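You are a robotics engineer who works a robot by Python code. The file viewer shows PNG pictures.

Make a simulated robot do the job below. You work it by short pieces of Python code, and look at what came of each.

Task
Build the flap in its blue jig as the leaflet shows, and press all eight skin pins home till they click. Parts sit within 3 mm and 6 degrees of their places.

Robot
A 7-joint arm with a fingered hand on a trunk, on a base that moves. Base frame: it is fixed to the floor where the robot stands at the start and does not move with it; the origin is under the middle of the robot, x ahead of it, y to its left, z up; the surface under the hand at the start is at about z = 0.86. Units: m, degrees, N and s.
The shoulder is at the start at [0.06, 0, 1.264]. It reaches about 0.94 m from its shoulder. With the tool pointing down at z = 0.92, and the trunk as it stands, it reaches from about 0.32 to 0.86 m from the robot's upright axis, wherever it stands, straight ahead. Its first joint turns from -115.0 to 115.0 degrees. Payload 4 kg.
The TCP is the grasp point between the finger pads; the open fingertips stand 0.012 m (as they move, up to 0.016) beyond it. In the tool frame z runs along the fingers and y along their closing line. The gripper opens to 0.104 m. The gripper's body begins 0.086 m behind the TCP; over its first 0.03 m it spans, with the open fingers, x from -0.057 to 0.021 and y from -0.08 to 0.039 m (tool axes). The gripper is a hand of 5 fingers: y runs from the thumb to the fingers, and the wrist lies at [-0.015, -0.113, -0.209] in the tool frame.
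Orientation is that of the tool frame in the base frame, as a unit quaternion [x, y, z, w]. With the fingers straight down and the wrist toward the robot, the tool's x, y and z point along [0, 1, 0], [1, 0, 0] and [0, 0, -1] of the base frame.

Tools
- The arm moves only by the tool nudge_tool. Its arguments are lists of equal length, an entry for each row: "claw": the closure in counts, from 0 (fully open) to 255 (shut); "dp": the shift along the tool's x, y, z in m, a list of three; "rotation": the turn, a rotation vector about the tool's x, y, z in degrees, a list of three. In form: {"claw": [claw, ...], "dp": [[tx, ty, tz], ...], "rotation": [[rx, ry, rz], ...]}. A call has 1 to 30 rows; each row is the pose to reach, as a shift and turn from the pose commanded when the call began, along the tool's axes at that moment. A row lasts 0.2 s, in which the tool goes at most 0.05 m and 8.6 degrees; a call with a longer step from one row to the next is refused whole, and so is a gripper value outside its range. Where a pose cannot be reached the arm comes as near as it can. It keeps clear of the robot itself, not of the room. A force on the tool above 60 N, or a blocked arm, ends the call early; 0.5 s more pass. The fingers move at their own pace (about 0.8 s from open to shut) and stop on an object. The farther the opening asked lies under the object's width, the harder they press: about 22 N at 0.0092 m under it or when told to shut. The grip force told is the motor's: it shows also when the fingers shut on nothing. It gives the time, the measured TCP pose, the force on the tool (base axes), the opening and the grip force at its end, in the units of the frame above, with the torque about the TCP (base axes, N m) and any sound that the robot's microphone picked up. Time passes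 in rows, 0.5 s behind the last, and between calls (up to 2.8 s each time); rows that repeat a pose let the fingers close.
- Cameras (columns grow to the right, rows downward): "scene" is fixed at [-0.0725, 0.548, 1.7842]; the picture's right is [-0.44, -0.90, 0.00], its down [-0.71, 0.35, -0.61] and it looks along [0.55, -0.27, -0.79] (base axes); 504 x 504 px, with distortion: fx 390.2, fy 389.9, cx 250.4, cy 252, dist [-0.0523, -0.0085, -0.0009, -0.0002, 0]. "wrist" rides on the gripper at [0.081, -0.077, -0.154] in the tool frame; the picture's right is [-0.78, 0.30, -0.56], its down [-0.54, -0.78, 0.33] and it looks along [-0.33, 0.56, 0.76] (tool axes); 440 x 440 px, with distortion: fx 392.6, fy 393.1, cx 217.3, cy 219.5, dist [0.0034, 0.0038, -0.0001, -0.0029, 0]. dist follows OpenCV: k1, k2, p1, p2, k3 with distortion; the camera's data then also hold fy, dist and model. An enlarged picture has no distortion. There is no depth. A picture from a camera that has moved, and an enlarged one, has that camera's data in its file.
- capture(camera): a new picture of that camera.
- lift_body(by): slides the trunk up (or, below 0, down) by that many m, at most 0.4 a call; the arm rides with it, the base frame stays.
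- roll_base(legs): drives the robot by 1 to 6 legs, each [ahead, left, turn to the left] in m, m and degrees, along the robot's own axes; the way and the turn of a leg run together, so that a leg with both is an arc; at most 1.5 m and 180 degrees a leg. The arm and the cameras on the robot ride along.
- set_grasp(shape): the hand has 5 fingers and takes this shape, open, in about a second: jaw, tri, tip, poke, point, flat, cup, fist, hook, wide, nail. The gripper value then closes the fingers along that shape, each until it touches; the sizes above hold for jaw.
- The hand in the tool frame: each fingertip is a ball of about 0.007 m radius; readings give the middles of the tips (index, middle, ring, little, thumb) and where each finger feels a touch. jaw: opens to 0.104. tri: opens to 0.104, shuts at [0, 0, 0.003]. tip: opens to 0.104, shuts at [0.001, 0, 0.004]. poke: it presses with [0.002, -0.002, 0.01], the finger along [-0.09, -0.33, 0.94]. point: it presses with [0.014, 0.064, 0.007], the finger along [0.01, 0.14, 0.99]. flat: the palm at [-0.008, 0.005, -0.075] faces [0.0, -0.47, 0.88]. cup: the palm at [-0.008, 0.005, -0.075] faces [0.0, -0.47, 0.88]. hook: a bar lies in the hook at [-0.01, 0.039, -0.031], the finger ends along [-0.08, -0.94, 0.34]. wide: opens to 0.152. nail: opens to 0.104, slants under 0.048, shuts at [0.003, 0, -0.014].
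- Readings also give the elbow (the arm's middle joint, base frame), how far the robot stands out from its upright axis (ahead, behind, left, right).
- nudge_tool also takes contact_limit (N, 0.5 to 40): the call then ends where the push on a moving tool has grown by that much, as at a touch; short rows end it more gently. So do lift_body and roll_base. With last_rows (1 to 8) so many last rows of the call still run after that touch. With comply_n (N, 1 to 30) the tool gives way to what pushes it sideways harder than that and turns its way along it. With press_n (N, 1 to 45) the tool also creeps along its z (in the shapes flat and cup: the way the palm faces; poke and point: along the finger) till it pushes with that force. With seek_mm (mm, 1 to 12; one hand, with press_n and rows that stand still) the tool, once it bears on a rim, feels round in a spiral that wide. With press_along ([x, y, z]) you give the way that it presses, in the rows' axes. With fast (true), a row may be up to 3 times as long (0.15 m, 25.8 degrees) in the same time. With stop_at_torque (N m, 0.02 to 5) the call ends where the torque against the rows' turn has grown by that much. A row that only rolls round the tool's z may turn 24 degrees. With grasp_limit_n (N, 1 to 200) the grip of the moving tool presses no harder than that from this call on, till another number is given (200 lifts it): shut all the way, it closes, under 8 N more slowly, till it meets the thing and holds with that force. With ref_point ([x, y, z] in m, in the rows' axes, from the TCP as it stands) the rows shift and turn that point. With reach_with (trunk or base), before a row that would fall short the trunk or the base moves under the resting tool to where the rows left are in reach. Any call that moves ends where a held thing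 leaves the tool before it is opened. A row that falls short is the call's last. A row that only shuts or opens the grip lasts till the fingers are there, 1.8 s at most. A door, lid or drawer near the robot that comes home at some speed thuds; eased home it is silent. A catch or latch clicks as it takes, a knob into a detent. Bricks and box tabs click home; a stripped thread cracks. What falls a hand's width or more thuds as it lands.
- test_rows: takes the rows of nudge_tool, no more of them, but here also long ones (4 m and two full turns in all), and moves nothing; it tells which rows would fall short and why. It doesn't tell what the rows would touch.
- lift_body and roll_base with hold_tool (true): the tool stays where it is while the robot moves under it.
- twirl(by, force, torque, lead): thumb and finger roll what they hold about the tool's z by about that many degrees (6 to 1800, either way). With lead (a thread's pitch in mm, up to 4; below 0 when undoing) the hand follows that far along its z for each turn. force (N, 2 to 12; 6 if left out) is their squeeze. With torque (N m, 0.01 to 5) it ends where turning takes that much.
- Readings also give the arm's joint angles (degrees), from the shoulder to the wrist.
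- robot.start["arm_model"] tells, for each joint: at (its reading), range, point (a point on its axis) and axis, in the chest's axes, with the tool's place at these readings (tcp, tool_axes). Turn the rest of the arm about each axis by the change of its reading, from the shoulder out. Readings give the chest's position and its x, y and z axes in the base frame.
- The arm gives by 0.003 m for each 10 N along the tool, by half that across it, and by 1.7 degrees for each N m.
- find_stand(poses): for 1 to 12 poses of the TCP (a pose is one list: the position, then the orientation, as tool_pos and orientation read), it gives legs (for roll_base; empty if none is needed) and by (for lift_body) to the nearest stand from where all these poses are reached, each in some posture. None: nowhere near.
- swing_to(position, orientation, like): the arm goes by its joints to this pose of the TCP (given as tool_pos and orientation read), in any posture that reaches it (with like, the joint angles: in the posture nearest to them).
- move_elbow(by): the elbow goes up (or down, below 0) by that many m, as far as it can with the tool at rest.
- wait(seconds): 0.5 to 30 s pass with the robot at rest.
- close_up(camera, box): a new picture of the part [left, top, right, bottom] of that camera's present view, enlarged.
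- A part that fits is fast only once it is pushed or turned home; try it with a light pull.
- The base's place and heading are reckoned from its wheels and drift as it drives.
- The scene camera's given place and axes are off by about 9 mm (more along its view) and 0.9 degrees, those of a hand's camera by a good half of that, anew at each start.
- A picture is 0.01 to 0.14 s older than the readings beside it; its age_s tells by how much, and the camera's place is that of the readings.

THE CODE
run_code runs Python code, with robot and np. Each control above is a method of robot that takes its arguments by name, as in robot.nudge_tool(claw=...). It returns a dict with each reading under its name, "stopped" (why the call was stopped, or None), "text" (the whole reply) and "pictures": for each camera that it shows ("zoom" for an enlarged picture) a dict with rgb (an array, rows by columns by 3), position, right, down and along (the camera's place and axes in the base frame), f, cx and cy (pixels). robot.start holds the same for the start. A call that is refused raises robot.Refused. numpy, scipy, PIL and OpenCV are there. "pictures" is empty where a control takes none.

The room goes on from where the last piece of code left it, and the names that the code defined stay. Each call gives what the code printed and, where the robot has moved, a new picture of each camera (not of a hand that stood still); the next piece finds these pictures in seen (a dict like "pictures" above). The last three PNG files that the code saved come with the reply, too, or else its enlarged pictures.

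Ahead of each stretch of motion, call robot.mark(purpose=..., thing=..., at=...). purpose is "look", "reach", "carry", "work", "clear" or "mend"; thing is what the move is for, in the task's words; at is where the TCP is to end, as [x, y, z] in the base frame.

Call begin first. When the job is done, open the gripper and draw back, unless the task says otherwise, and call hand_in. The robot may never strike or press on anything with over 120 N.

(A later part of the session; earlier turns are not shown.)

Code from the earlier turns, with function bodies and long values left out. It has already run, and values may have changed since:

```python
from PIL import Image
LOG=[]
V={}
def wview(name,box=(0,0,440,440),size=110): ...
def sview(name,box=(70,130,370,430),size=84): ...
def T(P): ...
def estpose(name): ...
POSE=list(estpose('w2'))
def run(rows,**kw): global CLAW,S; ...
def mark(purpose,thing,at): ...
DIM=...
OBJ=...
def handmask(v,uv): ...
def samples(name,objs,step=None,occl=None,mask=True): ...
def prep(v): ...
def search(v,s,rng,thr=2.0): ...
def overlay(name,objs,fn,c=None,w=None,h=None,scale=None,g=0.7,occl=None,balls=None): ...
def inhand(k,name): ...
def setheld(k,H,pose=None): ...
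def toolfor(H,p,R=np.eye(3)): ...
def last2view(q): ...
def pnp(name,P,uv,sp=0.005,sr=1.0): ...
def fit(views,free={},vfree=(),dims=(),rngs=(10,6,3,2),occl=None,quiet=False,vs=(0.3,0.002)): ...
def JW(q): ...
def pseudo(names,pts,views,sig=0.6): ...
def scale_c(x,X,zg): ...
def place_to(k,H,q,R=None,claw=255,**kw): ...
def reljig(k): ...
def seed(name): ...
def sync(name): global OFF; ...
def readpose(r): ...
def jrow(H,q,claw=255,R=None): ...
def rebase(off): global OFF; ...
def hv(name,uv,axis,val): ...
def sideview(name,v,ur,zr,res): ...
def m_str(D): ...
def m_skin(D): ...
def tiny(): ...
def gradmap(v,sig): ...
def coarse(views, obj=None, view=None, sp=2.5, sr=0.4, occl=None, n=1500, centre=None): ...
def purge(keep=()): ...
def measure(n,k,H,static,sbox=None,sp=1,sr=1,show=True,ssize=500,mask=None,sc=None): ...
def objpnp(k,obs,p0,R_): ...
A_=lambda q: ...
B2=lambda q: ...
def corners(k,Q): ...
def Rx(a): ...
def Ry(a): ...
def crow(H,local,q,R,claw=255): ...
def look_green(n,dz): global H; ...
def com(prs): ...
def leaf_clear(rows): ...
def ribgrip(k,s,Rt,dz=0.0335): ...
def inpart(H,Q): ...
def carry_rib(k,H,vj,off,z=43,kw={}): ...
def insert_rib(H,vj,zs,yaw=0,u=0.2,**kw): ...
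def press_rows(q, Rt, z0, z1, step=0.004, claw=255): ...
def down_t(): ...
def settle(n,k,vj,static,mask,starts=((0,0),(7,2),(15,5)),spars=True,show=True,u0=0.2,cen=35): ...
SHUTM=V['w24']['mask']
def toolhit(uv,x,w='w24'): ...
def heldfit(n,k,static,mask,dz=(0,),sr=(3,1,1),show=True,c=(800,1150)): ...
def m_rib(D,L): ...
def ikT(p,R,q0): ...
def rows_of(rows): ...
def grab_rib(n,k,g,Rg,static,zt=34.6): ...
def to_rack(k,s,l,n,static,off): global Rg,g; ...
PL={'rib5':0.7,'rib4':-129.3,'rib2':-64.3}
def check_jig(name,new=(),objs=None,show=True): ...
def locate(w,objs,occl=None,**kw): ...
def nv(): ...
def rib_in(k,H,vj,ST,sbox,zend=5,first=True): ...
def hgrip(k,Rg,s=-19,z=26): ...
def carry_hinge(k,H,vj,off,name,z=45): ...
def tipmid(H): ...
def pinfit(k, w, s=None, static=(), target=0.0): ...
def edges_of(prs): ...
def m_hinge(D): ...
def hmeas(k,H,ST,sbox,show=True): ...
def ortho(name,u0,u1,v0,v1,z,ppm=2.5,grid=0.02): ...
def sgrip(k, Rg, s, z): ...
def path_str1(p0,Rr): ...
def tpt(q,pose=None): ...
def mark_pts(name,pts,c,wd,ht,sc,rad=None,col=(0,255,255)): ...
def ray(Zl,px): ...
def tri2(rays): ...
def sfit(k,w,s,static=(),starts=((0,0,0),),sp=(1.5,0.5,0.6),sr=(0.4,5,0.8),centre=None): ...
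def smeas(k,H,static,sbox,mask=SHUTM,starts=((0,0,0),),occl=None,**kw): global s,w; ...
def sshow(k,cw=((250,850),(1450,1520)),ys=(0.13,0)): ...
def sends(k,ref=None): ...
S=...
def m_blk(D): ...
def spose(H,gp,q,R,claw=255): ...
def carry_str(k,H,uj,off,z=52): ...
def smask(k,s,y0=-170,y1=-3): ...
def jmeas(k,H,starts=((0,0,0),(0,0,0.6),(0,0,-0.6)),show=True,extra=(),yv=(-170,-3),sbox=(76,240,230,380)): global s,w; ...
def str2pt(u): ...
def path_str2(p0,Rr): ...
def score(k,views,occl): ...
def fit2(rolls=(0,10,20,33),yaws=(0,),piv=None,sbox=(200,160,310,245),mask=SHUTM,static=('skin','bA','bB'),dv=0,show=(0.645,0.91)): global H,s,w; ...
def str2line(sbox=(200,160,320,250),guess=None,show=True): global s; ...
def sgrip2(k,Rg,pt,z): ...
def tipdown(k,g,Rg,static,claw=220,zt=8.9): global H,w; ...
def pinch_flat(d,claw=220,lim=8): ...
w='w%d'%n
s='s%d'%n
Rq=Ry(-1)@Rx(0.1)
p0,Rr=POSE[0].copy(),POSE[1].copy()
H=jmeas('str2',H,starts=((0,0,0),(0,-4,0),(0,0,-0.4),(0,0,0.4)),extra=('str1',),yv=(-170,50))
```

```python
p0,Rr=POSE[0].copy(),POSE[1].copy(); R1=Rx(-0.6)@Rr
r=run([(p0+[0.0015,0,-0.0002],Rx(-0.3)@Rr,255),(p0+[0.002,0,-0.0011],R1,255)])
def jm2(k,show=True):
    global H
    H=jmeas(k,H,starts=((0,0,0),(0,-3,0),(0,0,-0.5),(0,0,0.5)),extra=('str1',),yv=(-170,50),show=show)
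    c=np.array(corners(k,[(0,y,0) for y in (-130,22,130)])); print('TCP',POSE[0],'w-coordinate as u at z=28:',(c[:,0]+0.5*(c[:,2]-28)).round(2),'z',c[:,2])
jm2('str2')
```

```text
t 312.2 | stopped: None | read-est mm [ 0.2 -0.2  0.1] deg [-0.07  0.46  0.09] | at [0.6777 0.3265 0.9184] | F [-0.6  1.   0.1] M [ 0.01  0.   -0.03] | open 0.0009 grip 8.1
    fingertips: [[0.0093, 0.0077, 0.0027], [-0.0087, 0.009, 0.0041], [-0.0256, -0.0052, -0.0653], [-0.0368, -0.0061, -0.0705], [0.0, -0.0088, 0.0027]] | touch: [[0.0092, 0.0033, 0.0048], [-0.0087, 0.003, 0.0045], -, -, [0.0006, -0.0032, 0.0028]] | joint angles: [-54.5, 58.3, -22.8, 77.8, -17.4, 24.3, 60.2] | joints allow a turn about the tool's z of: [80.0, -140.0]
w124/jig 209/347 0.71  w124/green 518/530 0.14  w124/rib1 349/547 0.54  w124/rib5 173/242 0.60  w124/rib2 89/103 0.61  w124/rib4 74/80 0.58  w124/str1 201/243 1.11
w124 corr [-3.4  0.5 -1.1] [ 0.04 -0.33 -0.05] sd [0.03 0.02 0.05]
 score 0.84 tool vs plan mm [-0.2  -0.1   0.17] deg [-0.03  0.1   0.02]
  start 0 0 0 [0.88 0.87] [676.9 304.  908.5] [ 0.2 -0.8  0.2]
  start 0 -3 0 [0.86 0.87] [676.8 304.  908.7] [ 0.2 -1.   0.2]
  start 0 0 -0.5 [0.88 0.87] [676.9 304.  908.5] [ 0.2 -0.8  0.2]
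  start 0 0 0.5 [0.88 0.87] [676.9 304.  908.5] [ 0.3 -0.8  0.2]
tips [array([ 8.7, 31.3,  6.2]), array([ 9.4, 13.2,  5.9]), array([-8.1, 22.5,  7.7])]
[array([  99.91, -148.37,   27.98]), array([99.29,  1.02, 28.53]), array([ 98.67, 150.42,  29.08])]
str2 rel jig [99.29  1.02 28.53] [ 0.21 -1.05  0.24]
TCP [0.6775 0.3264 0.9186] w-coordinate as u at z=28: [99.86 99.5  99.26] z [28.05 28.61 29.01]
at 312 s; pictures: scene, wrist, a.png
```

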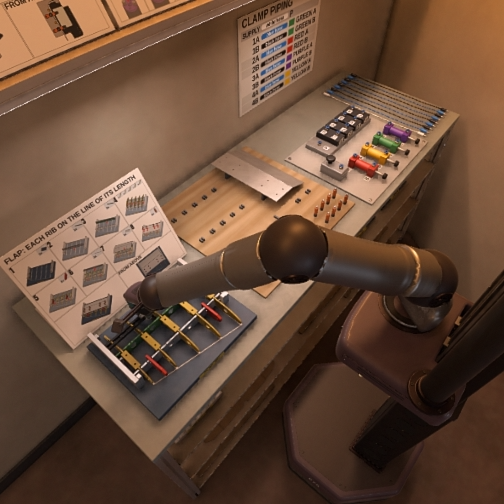

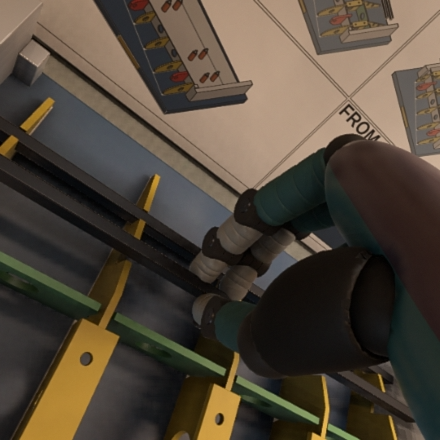

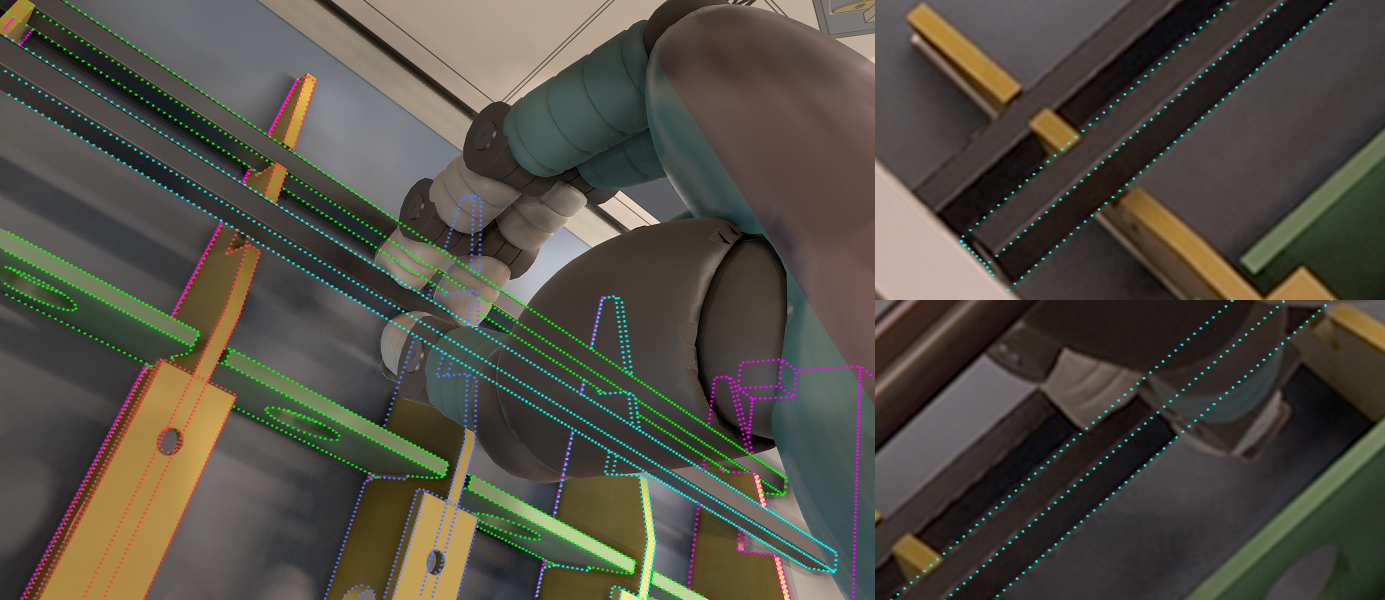

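```python
jm2('str2')
```

```text
w125/jig 213/345 0.75  w125/green 516/530 0.14  w125/rib1 347/546 0.54  w125/rib5 175/242 0.57  w125/rib2 90/103 0.63  w125/rib4 75/75 0.61  w125/str1 209/243 1.09
w125 corr [-3.4  0.5 -1.1] [ 0.04 -0.33 -0.05] sd [0.02 0.02 0.05]
 score 0.84 tool vs plan mm [-0.    0.01  0.02] deg [0.01 0.   0.  ]
  start 0 0 0 [0.88 0.87] [676.8 304.1 908.6] [ 0.3 -0.9  0.2]
  start 0 -3 0 [0.88 0.87] [676.8 304.1 908.6] [ 0.3 -0.9  0.2]
  start 0 0 -0.5 [0.88 0.87] [676.8 304.1 908.6] [ 0.3 -0.9  0.2]
  start 0 0 0.5 [0.89 0.86] [676.8 304.1 908.6] [ 0.3 -0.8  0.2]
tips [array([ 8.7, 31.2,  6.2]), array([ 9.4, 13.1,  5.9]), array([-8. , 22.4,  7.7])]
[array([  99.94, -148.26,   27.93]), array([99.27,  1.14, 28.59]), array([ 98.6 , 150.53,  29.25])]
str2 rel jig [99.27  1.14 28.59] [ 0.26 -1.06  0.25]
TCP [0.6775 0.3264 0.9186] w-coordinate as u at z=28: [99.85 99.52 99.27] z [28.01 28.69 29.16]
at 312 s; pictures: a.png
```

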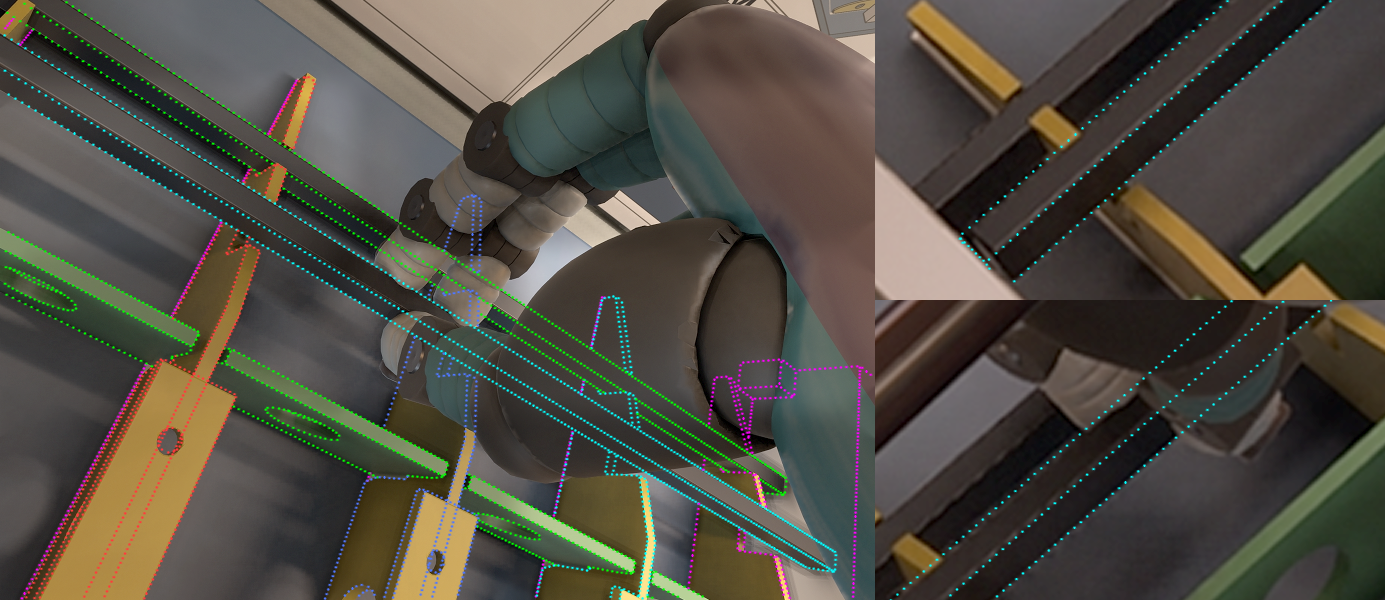

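```python
p0,R0=POSE[0].copy(),POSE[1].copy()
mark('carry','second stringer',p0+[-0.002,-0.0005,-0.010])
r=run([(p0+np.array([-0.0012,-0.0003,-0.0003]),R0,255),(p0+np.array([-0.0022,-0.0006,-0.0005]),R0,255),(p0+np.array([-0.0022,-0.0006,-0.0005]),R0,255)])
jm2('str2')
```

```text
t 312.9 | stopped: None | read-est mm [ 0.2 -0.8  0.5] deg [0.02 0.27 0.22] | at [0.6753 0.3258 0.9181] | F [ 2.1  2.9 -0.6] M [ 0.04 -0.01 -0.01] | open 0.0008 grip 7.5
    fingertips: [[0.0093, 0.0077, 0.0027], [-0.0091, 0.0091, 0.0039], [-0.0256, -0.0052, -0.0653], [-0.0368, -0.0061, -0.0705], [-0.0004, -0.0077, 0.0023]] | touch: [[0.0087, 0.0027, 0.0036], [-0.0091, 0.0037, 0.0052], -, -, [-0.0006, -0.0028, 0.0025]] | joint angles: [-54.6, 58.2, -22.9, 78.1, -17.4, 24.0, 60.3] | joints allow a turn about the tool's z of: [80.0, -140.0]
w126/jig 197/350 0.74  w126/green 523/538 0.20  w126/rib1 348/543 0.77  w126/rib5 176/249 0.66  w126/rib2 99/108 0.64  w126/rib4 70/74 0.58  w126/str1 209/235 0.97
w126 corr [-2.9  1.1 -1.6] [ 0.17 -0.15 -0.25] sd [0.02 0.02 0.05]
 score 0.82 tool vs plan mm [1.33 0.28 0.15] deg [ 0.13  0.14 -0.09]
  start 0 0 0 [0.76 0.9 ] [677.  303.8 906.7] [-0.4  0.2  0.1]
  start 0 -3 0 [0.89 0.95] [676.9 303.8 906.9] [-0.3 -1.1  0.2]
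  start 0 0 -0.5 [0.77 0.9 ] [677.  303.7 906.6] [-0.4  0.2  0.1]
  start 0 0 0.5 [0.78 0.89] [676.9 303.8 906.7] [-0.4  0.2  0.1]
tips [array([ 7.8, 31.1,  7.8]), array([ 8.6, 12.7,  7.5]), array([-7.8, 22. ,  9.6])]
[array([  99.85, -148.58,   27.94]), array([99.34,  0.81, 26.95]), array([ 98.83, 150.21,  25.96])]
str2 rel jig [99.34  0.81 26.95] [-0.38 -1.3   0.2 ]
TCP [0.6766 0.3261 0.9182] w-coordinate as u at z=28: [99.68 98.66 97.94] z [27.81 26.8  26.09]
at 313 s; pictures: scene, wrist, a.png
```

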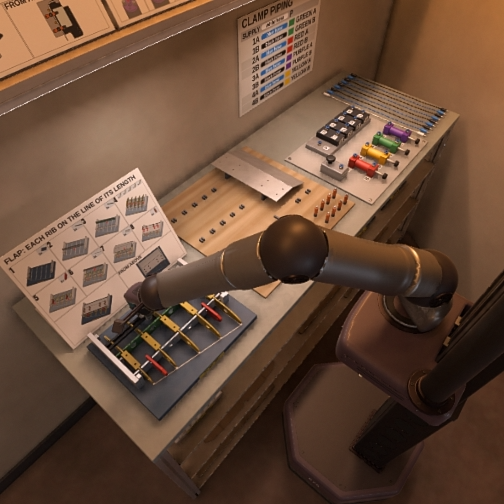

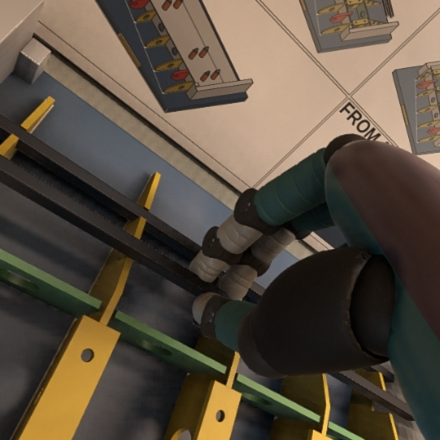

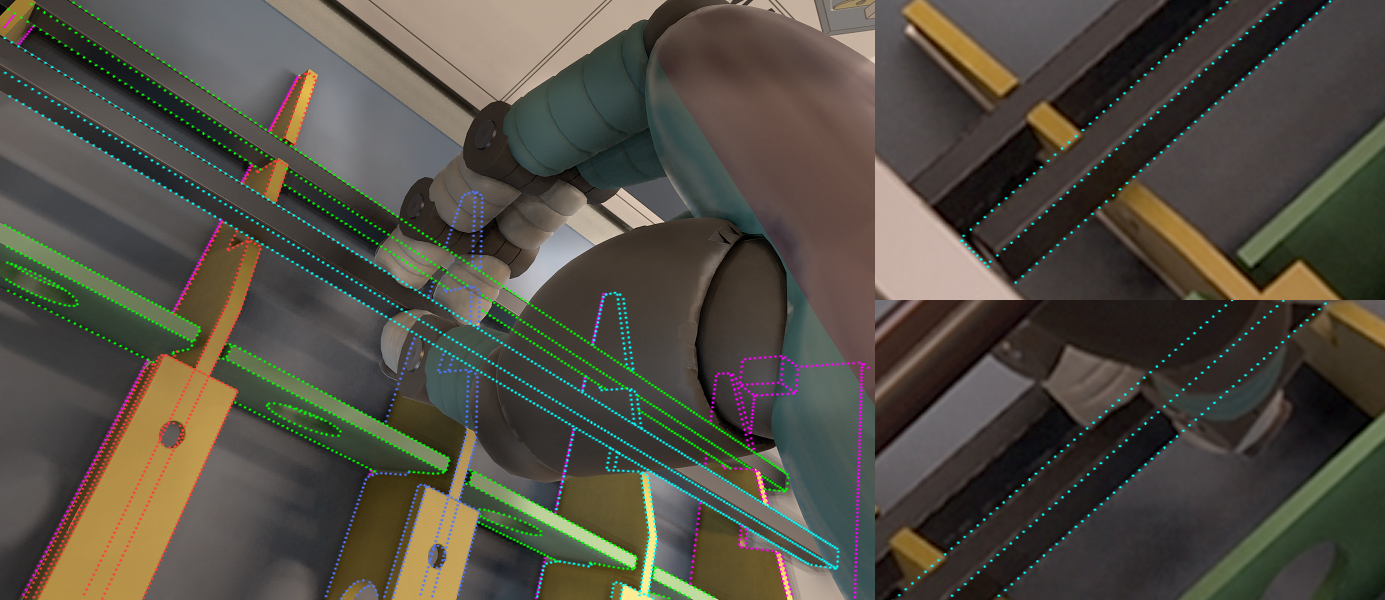

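```python
for L in LOG[-4:]: print(T(L['S']['force']).round(2),T(L['S']['torque']).round(3))
print(w,s)
ks=['str2','str1','green']+list(PL)
a=overlay(w,[],None,(1560,1560),420,420,1.6,g=0.55); b=overlay(w,['str2','rib5','rib2','rib4','rib1','rib3'],None,(1560,1560),420,420,1.6,g=0.55)
Image.fromarray(np.hstack([a,b])).save('a.png')
sview('sx',(76,240,270,420)); V['sx']['mask']=[]
a=overlay('sx',[],None,JW((98,0,25)),800,700,1.4,g=0.6); Image.fromarray(a).save('b.png')
print(PL)
```

```text
[0.51 1.53 0.1 ] [-0.004 -0.031  0.03 ]
[0.65 0.91 0.3 ] [-0.004 -0.031  0.02 ]
[-0.65  0.97  0.1 ] [ 0.013  0.005 -0.03 ]
[ 2.14  2.86 -0.6 ] [ 0.04  -0.008 -0.01 ]
w126 s126
{'rib5': 0.7, 'rib4': -129.3, 'rib2': -64.3, 'rib1': 65.5, 'rib3': 130.5, 'h1': 97.8, 'h2': -97.0}
at 313 s; pictures: a.png, b.png
```

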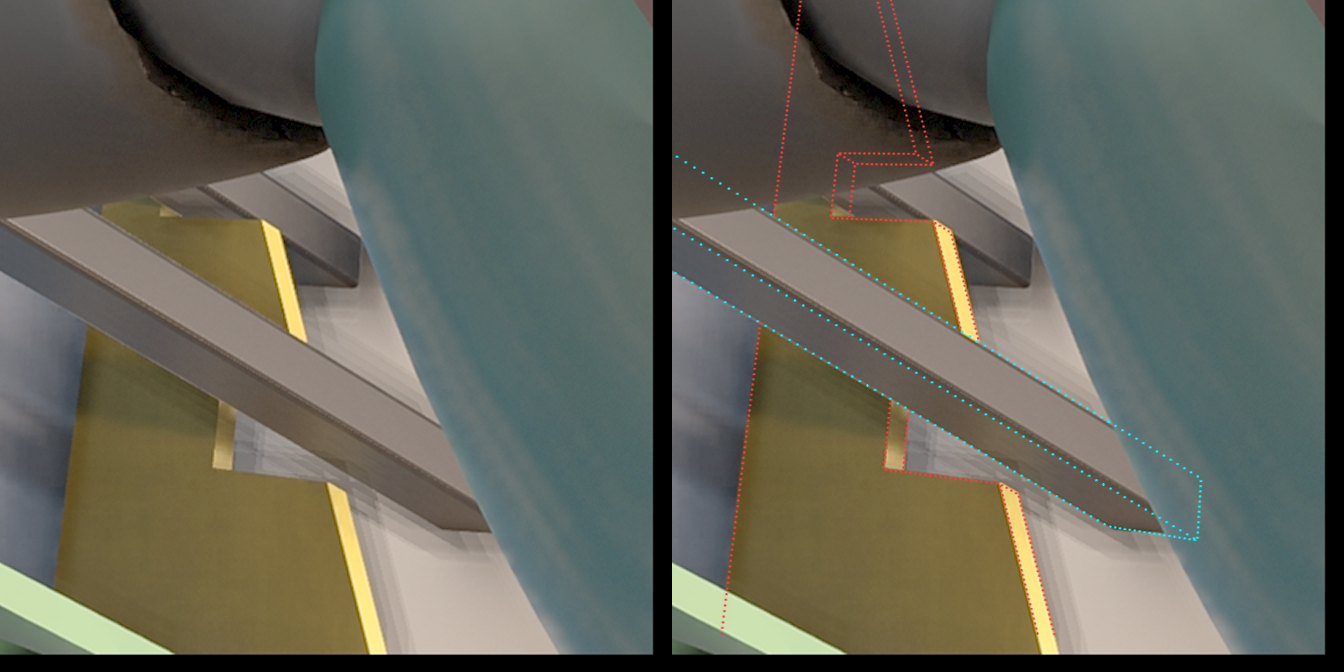

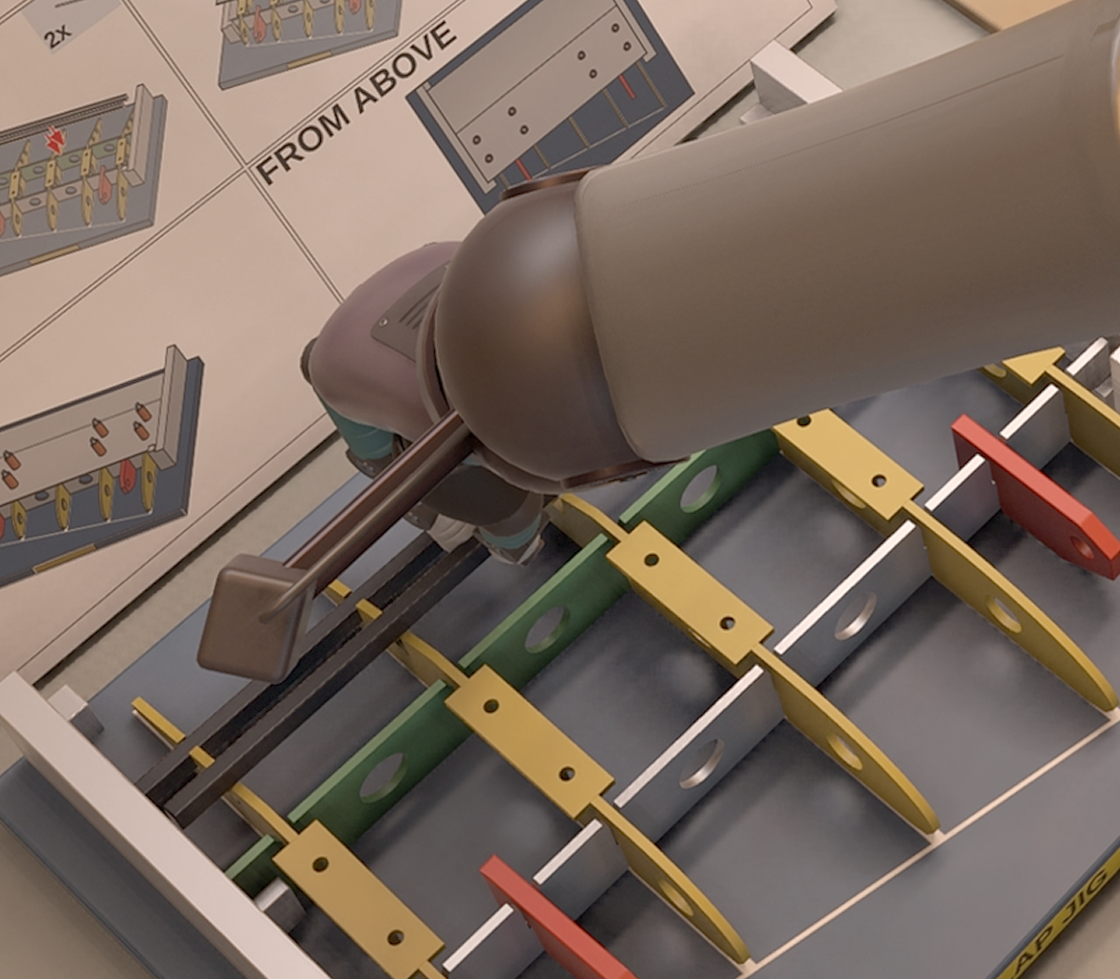

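```python
for L in LOG[-16:]: print(L['S']['clock'],T(L['S']['force']).round(2),T(L['S']['torque']).round(3),L['target'][0].round(4),T(L['S']['tool_pos']).round(4))
print(DIM.get('str2'),DIM.get('rib5'))
for k in ['str1','green','silver']+list(PL): reljig(k)
a=overlay(w,[],None,(420,1000),700,500,1.0,g=0.5); b=overlay(w,['str2','rib5','rib2','rib4','rib1','rib3'],None,(420,1000),700,500,1.0,g=0.5)
c=overlay(w,[],None,(180,640),360,260,700/360,g=0.5)[:500,:700]; d=overlay(w,['str2','rib5','rib2','rib4','rib1','rib3'],None,(180,640),360,260,700/360,g=0.5)[:500,:700]
Image.fromarray(np.vstack([np.hstack([a,b]),np.hstack([c,d])])).save('a.png')
```

```text
286.1 [-0.33 -1.62  2.4 ] [-0.036 -0.005  0.01 ] [ 0.66   -0.2423  0.8783] [ 0.6573 -0.2437  0.8823]
288.9 [ 0.58  0.28 -0.6 ] [-0.026 -0.032 -0.02 ] [ 0.5414 -0.253   0.8791] [ 0.5389 -0.2535  0.8826]
290.6 [-0.05  0.36  0.3 ] [ 0.    -0.022 -0.01 ] [ 0.5414 -0.253   0.8786] [ 0.5386 -0.2536  0.8825]
293.0 [ 0.1  -0.49  0.  ] [-0.018 -0.014  0.01 ] [ 0.6378 -0.2431  0.888 ] [ 0.638  -0.245   0.8922]
293.9 [0.09 0.18 0.2 ] [ 0.    -0.022 -0.02 ] [ 0.6378 -0.243   0.8794] [ 0.6362 -0.2441  0.8825]
294.6 [-0.89 -0.24 -0.4 ] [-0.018 -0.014 -0.01 ] [ 0.6377 -0.2422  0.8787] [ 0.6335 -0.2429  0.8823]
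295.4 [ 0.26  0.32 -0.1 ] [ 0.018 -0.009  0.02 ] [ 0.6377 -0.2422  0.8787] [ 0.6342 -0.2437  0.8808]
297.1 [ 0.51 -1.02  2.7 ] [-0.004 -0.009 -0.04 ] [ 0.6366 -0.2433  0.8774] [ 0.6339 -0.2443  0.8812]
298.6 [ 0.05 -0.36  0.6 ] [0.009 0.018 0.01 ] [ 0.634  -0.2408  0.8942] [ 0.6329 -0.2407  0.8963]
305.5 [-0.04 -0.09 -0.5 ] [ 0.014 -0.018 -0.03 ] [0.6797 0.3264 0.9445] [0.6809 0.3252 0.9478]
307.1 [ 0.23 -0.44 -0.5 ] [-0.008 -0.04  -0.02 ] [0.6782 0.3271 0.925 ] [0.6818 0.3267 0.9278]
309.4 [-1.63 -1.33  8.5 ] [-0.031 -0.018  0.04 ] [0.6766 0.3269 0.9124] [0.6815 0.3275 0.9175]
310.3 [0.51 1.53 0.1 ] [-0.004 -0.031  0.03 ] [0.6793 0.3273 0.9221] [0.6808 0.3262 0.9199]
311.1 [0.65 0.91 0.3 ] [-0.004 -0.031  0.02 ] [0.6752 0.3265 0.9187] [0.6789 0.3256 0.9209]
312.2 [-0.65  0.97  0.1 ] [ 0.013  0.005 -0.03 ] [0.6777 0.3265 0.9184] [0.6813 0.3257 0.9198]
312.9 [ 2.14  2.86 -0.6 ] [ 0.04  -0.008 -0.01 ] [0.6753 0.3258 0.9181] [0.6789 0.3245 0.9196]
None None
str1 rel jig [123.75  -0.16   7.34] [-0.38 -3.17 -0.12]
green rel jig [70.5   0.69 -0.54] [ 0.01 -0.54  0.01]
silver rel jig [ 0.2   0.66 -0.53] [-0.07 -0.56 -0.09]
rib5 rel jig [-0.12  0.74  0.05] [0.55 0.01 0.38]
rib4 rel jig [  -0.2  -129.62    0.23] [-0.4  -0.04  0.51]
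rib2 rel jig [ -0.14 -64.69   0.04] [-0.48  0.   -0.01]
rib1 rel jig [-0.15 64.97  0.  ] [-0.53  0.1   0.1 ]
rib3 rel jig [ -0.22 130.65   0.02] [-0.37 -0.1  -0.45]
h1 rel jig [-0.5  97.51  0.08] [-0.99  0.2   1.58]
h2 rel jig [ -0.49 -97.18  -0.11] [-0.31 -0.14  0.24]
at 313 s; pictures: a.png
```

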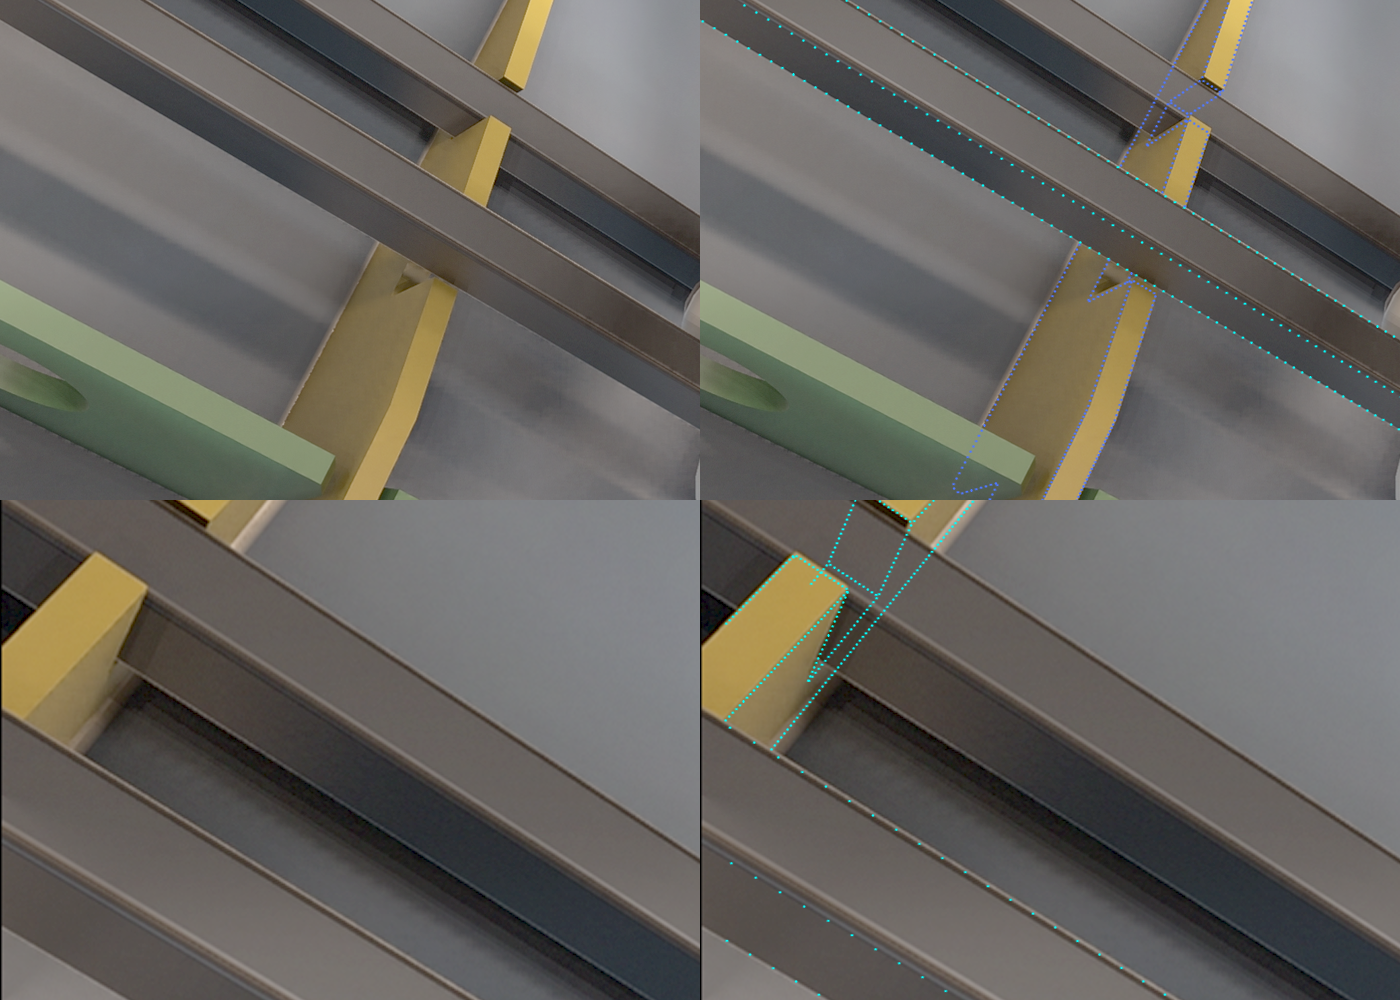

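```python
p0,R0=POSE[0].copy(),POSE[1].copy()
r=run([(p0+np.array([-0.0000,0.0011,-0.0002]),R0,255),(p0+np.array([-0.0002,0.002,-0.0003]),R0,255),(p0+np.array([-0.0002,0.002,-0.0003]),R0,255)])
jm2('str2')
```

```text
t 313.8 | stopped: None | read-est mm [-0.1 -1.2 -0.4] deg [-0.02  0.19  0.15] | at [0.6764 0.3281 0.9179] | F [ 0.9 -0.1  0. ] M [-0.01 -0.    0.  ] | open 0.0 grip 8.2
    fingertips: [[0.0093, 0.0077, 0.0027], [-0.0091, 0.0091, 0.0039], [-0.0256, -0.0052, -0.0653], [-0.0368, -0.0061, -0.0705], [-0.0004, -0.0077, 0.0023]] | touch: [[0.0093, 0.0031, 0.0037], [-0.0093, 0.0033, 0.0037], -, -, [-0.0006, -0.0038, 0.0035]] | joint angles: [-54.8, 58.5, -23.0, 77.9, -17.3, 24.1, 60.5] | joints allow a turn about the tool's z of: [80.0, -140.0]
w127/jig 214/359 0.83  w127/green 528/551 0.22  w127/rib1 349/552 0.82  w127/rib5 176/247 0.52  w127/rib2 103/110 0.54  w127/rib4 68/76 0.51  w127/str1 202/227 0.87
w127 corr [-3.4  0.2 -1.3] [ 0.04 -0.11 -0.14] sd [0.02 0.02 0.05]
 score 0.82 tool vs plan mm [-0.53 -0.98 -0.81] deg [-0.01  0.03 -0.04]
  start 0 0 0 [0.63 0.9 ] [675.7 304.7 905.8] [-0.3  0.4 -1. ]
  start 0 -3 0 [0.69 0.95] [675.7 304.8 905.5] [ 0.1 -0.9 -0.9]
  start 0 0 -0.5 [0.57 0.88] [675.7 304.7 905.7] [-0.4  0.8 -1. ]
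  start 0 0 0.5 [0.64 0.92] [676.1 305.2 904.8] [ 0.3  0.6 -0.6]
tips [array([ 7.6, 31.3,  7.9]), array([ 8.7, 12.9,  7.7]), array([-7.8, 21.9,  9.8])]
[array([  95.84, -147.55,   25.5 ]), array([98.17,  1.83, 25.56]), array([100.5 , 151.21,  25.62])]
str2 rel jig [98.17  1.83 25.56] [ 0.01 -1.15 -0.89]
TCP [0.6759 0.3271 0.9171] w-coordinate as u at z=28: [94.89 97.3  99.  ] z [25.5  25.57 25.61]
at 314 s; pictures: scene, wrist, a.png
```

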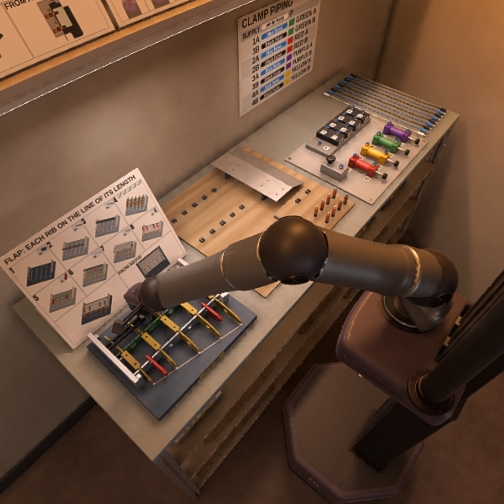

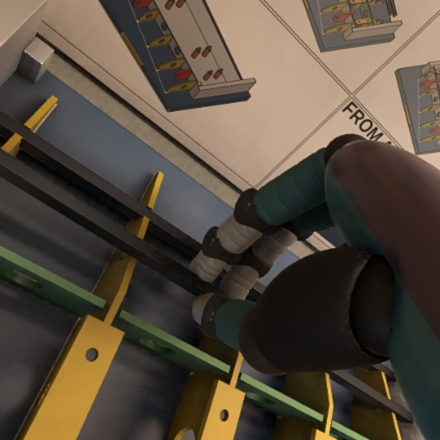

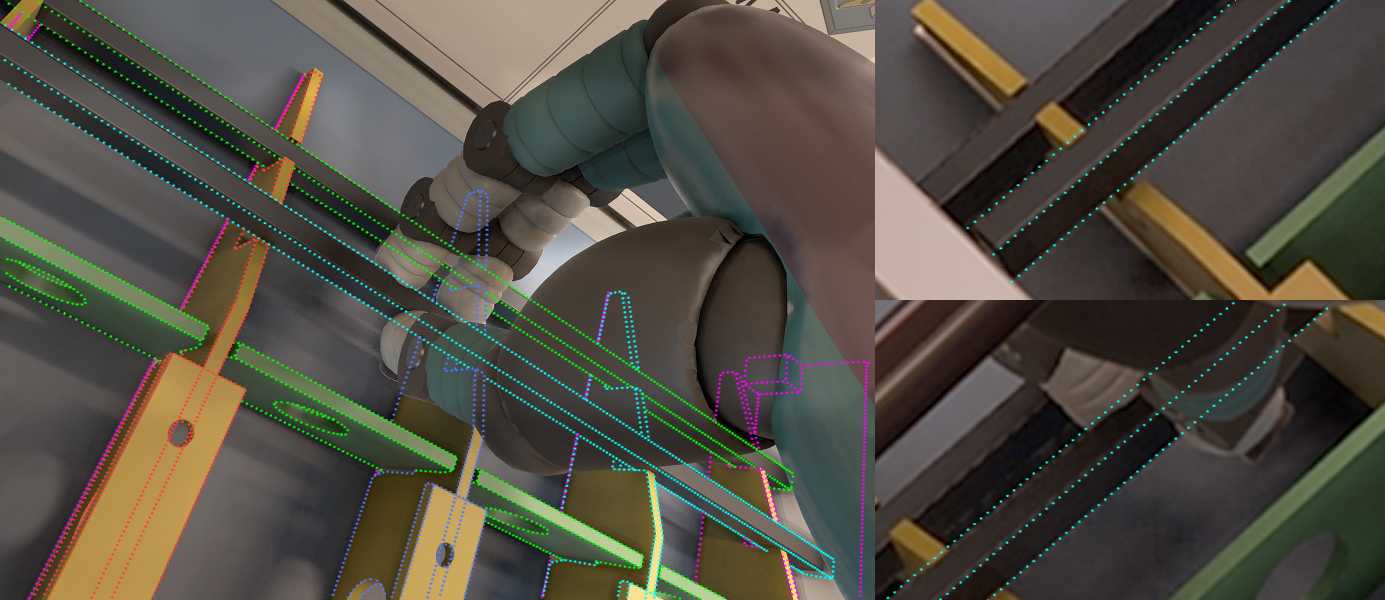

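```python
def ends_view():
    a=overlay(w,[],None,(1560,1560),420,420,1.6,g=0.55); b=overlay(w,['str2','rib5','rib2','rib4','rib1','rib3'],None,(1560,1560),420,420,1.6,g=0.55)
    c=overlay(w,[],None,(420,1000),480,300,1.4,g=0.5); d=overlay(w,['str2','rib1'],None,(420,1000),480,300,1.4,g=0.5)
    Image.fromarray(np.vstack([np.hstack([a,b]),np.hstack([c,d])])).save('a.png')
ends_view()
```

```text
at 314 s; pictures: a.png
```

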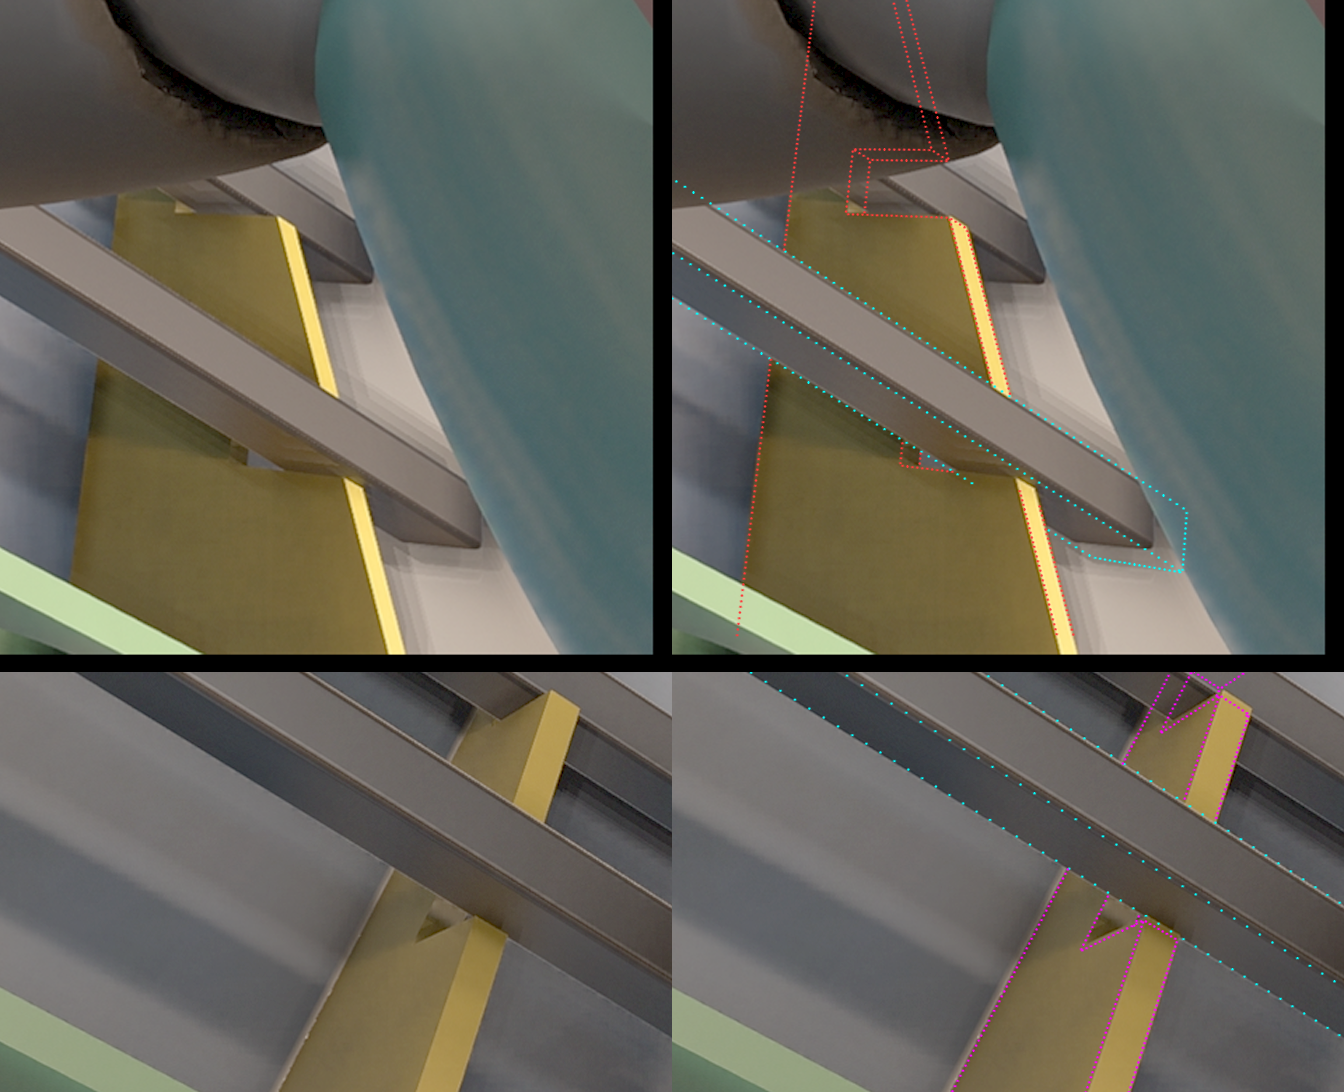

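```python
OC=['jig','green','rib1','rib5','rib2','rib4','str1','rib3']
OBJ['str2']['p']=JW((98.1,1.5,26.5)); OBJ['str2']['R']=OBJ['jig']['R']@Rx(1.2)@Ry(-1)
sfit('str2',w,s,OC,starts=((0,0,0),(0,-2,0),(0,0,0.2),(0,0,-0.2)),sp=(0.4,0.7,0.7),sr=(0.5,1,0.2))
H=inhand('str2',w); print(sends('str2','jig')); reljig('str2'); print(inpart(H,S['fingertips']))
c=np.array(corners('str2',[(0,y,0) for y in (-130,-65,0,65,130)])); print(c,(c[:,0]+0.5*(c[:,2]-28)).round(2))
ends_view()
```

```text
start 0 0 0 [0.77 0.82] [676.1 304.3 904.7] [ 1.1 -1.  -0.4]
  start 0 -2 0 [0.88 0.94] [676.1 304.3 904.8] [ 1.2 -1.9 -0.4]
  start 0 0 0.2 [0.76 0.82] [676.  304.3 904.8] [ 1.2 -1.  -0.4]
  start 0 0 -0.2 [0.79 0.86] [676.1 304.3 904.7] [ 1.  -0.8 -0.5]
[array([  97.58, -148.07,   21.93]), array([98.52,  1.3 , 24.82]), array([ 99.46, 150.67,  27.7 ])]
str2 rel jig [98.52  1.3  24.82] [ 1.1  -2.16 -0.38]
[array([ 7.7, 31.9,  7.9]), array([ 8.7, 13.5,  8. ]), array([-0.5,  2.6, 79.2]), array([-1.2, -8.2, 85.3]), array([-7.8, 22.7, 10.2])]
[[  97.7  -128.67   22.3 ]
 [  98.11  -63.69   23.56]
 [  98.52    1.3    24.82]
 [  98.93   66.29   26.07]
 [  99.34  131.27   27.33]] [94.85 95.89 96.93 97.96 99.  ]
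at 314 s; pictures: a.png
```

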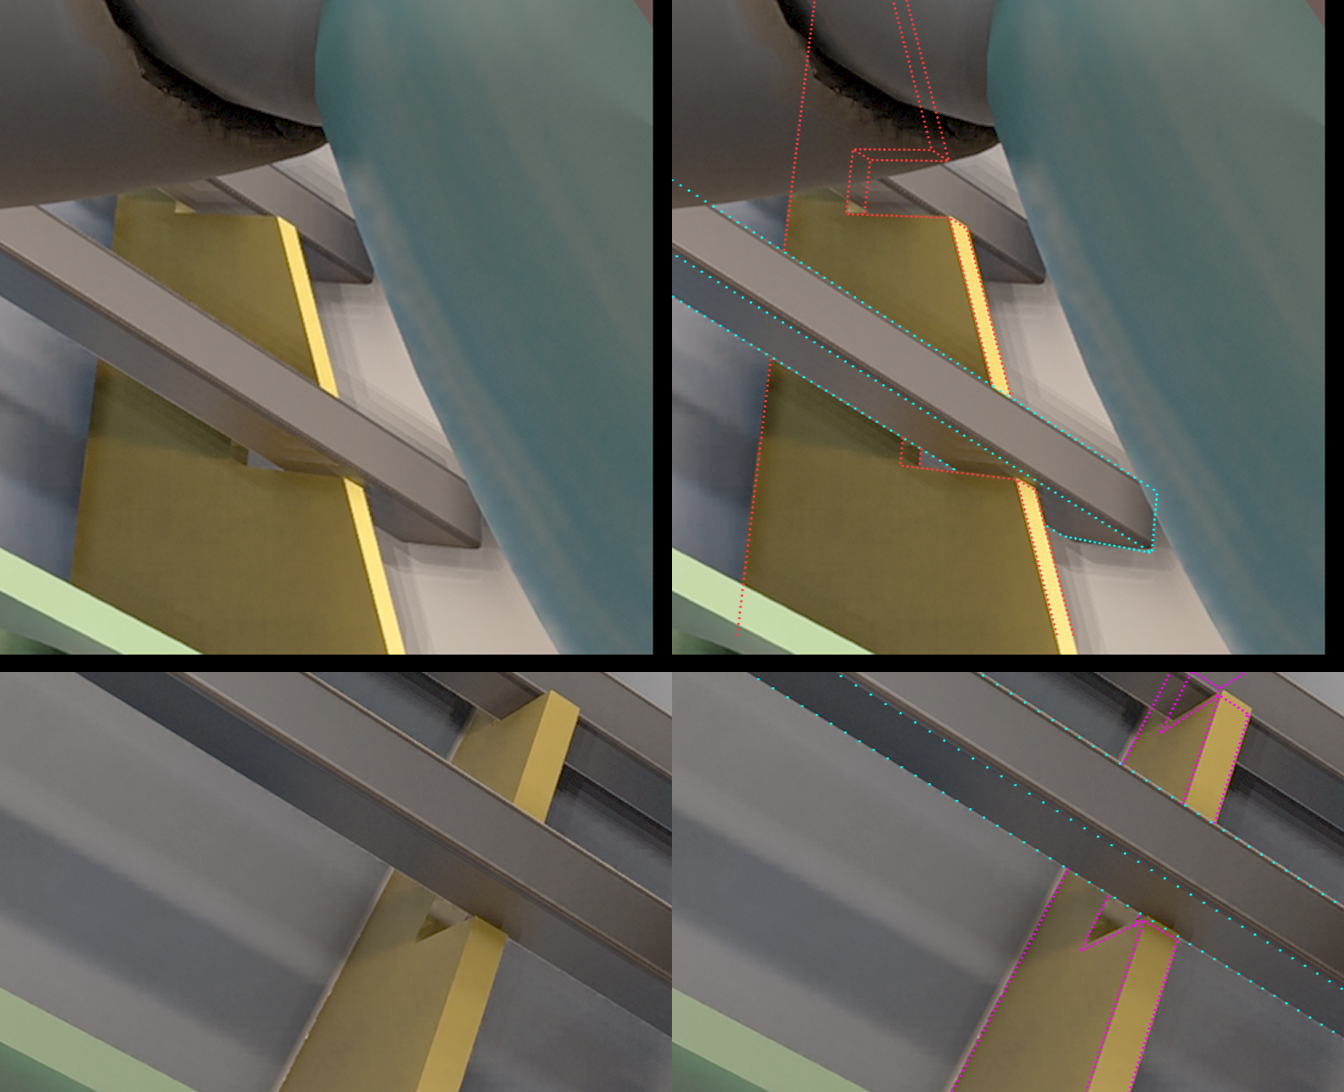

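```python
p0,R0=POSE[0].copy(),POSE[1].copy()
D=[(-0.7,0,-0.4),(-0.9,0,-1.2),(-0.9,0,-2.2),(-0.8,0,-3.2),(-0.6,0,-4.4),(-0.4,0,-5.6),(-0.3,0,-6.8),(-0.3,0,-7.5)]
r=run([(p0+np.array(d)/1000,R0,255) for d in D],contact_limit=3)
H=(H[0],H[1]); 
def jm3(k,q,pitch,starts=((0,0,0),(0,-2,0),(0,0,0.2),(0,0,-0.2))):
    global w,s,H
    ST=['jig','green','rib1','rib5','rib2','rib4','str1']; OC=ST+['rib3']
    n=nv(); w='w%d'%n; s='s%d'%n; wview(w); V[w]['mask']=SHUTM; seed(w); setheld(k,H); locate(w,ST,occl=[k],sp=1.2); setheld(k,H,estpose(w)); reljig(k)
    sview(s,(76,240,230,380)); smask(k,s,-170,50); best=None
    p=OBJ[k]['p'].copy()
    for pi in pitch:
        OBJ[k]['p']=p.copy() if q is None else JW(q); OBJ[k]['R']=OBJ['jig']['R']@Rx(pi)@Ry(-1.5)
        sfit(k,w,s,OC,starts=starts[:2],sp=(0.4,0.7,0.8),sr=(0.5,1,0.2)); sc=0
        for v_ in (w,s):
            s_=samples(v_,[k],occl=OC)[k]; off,wt=search(V[v_],s_,2,1.2); sc+=((abs(off)<0.8)*(wt>0)).mean()
        if best is None or sc>best[0]: best=(sc,OBJ[k]['p'].copy(),OBJ[k]['R'].copy())
    OBJ[k]['p'],OBJ[k]['R']=best[1:]; sync(w); H=inhand(k,w); purge([w,s]); print(sends(k,'jig')); reljig(k); print([inpart(H,S['fingertips'])[i] for i in (0,1,4)]); ends_view()
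jm3('str2',None,(0,1,2))
```

```text
t 315.7 | stopped: None | read-est mm [ 0.4 -0.8  0.2] deg [-0.2   0.03  0.2 ] | at [0.6756 0.3271 0.9096] | F [ 1.4  0.1 -0.4] M [ 0.   -0.01 -0.04] | open 0.0025 grip 8.0
    fingertips: [[0.0093, 0.0077, 0.0027], [-0.0095, 0.0078, 0.0043], [-0.0256, -0.0052, -0.0653], [-0.0368, -0.0061, -0.0705], [-0.0004, -0.0077, 0.0023]] | touch: [[0.0093, 0.0027, 0.0037], [-0.0089, 0.0027, 0.0038], -, -, [-0.0001, -0.0028, 0.0028]] | joint angles: [-55.0, 59.4, -23.2, 77.7, -17.2, 23.5, 61.0] | joints allow a turn about the tool's z of: [80.0, -140.0]
w128/jig 225/358 0.83  w128/green 538/569 0.26  w128/rib1 322/575 0.47  w128/rib5 135/235 0.92  w128/rib2 83/103 0.44  w128/rib4 78/81 0.57  w128/str1 130/217 0.49
w128 corr [-3.8  0.4 -0.8] [ 0.17 -0.38 -0.05] sd [0.03 0.02 0.05]
 score 0.81 tool vs plan mm [-0.04  0.64  0.48] deg [ 0.02 -0.3   0.12]
str2 rel jig [98.32  1.93 17.78] [ 1.13 -2.45 -0.26]
  start 0 0 0 [0.56 0.82] [676.7 304.9 896.3] [ 0.5 -0.3 -0.4]
  start 0 -2 0 [0.85 0.89] [676.2 304.8 897.6] [ 0.3 -2.6 -0.4]
  start 0 0 0 [0.8  0.86] [676.5 304.7 897.1] [ 0.7 -2.6 -0.3]
  start 0 -2 0 [0.8  0.87] [676.4 305.3 897.2] [ 0.7 -2.6 -0.3]
  start 0 0 0 [0.78 0.86] [676.6 304.7 896.8] [ 1.1 -2.6 -0.1]
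  start 0 -2 0 [0.8  0.85] [676.4 304.4 897.2] [ 0.9 -2.7 -0.2]
[array([  97.61, -147.6 ,   16.91]), array([98.72,  1.8 , 17.64]), array([ 99.84, 151.19,  18.38])]
str2 rel jig [98.72  1.8  17.64] [ 0.27 -2.84 -0.43]
[array([ 7.3, 32. ,  8.5]), array([ 7. , 13.1,  8. ]), array([-8.2, 22.6, 10.8])]
at 316 s; pictures: scene, wrist, a.png
```

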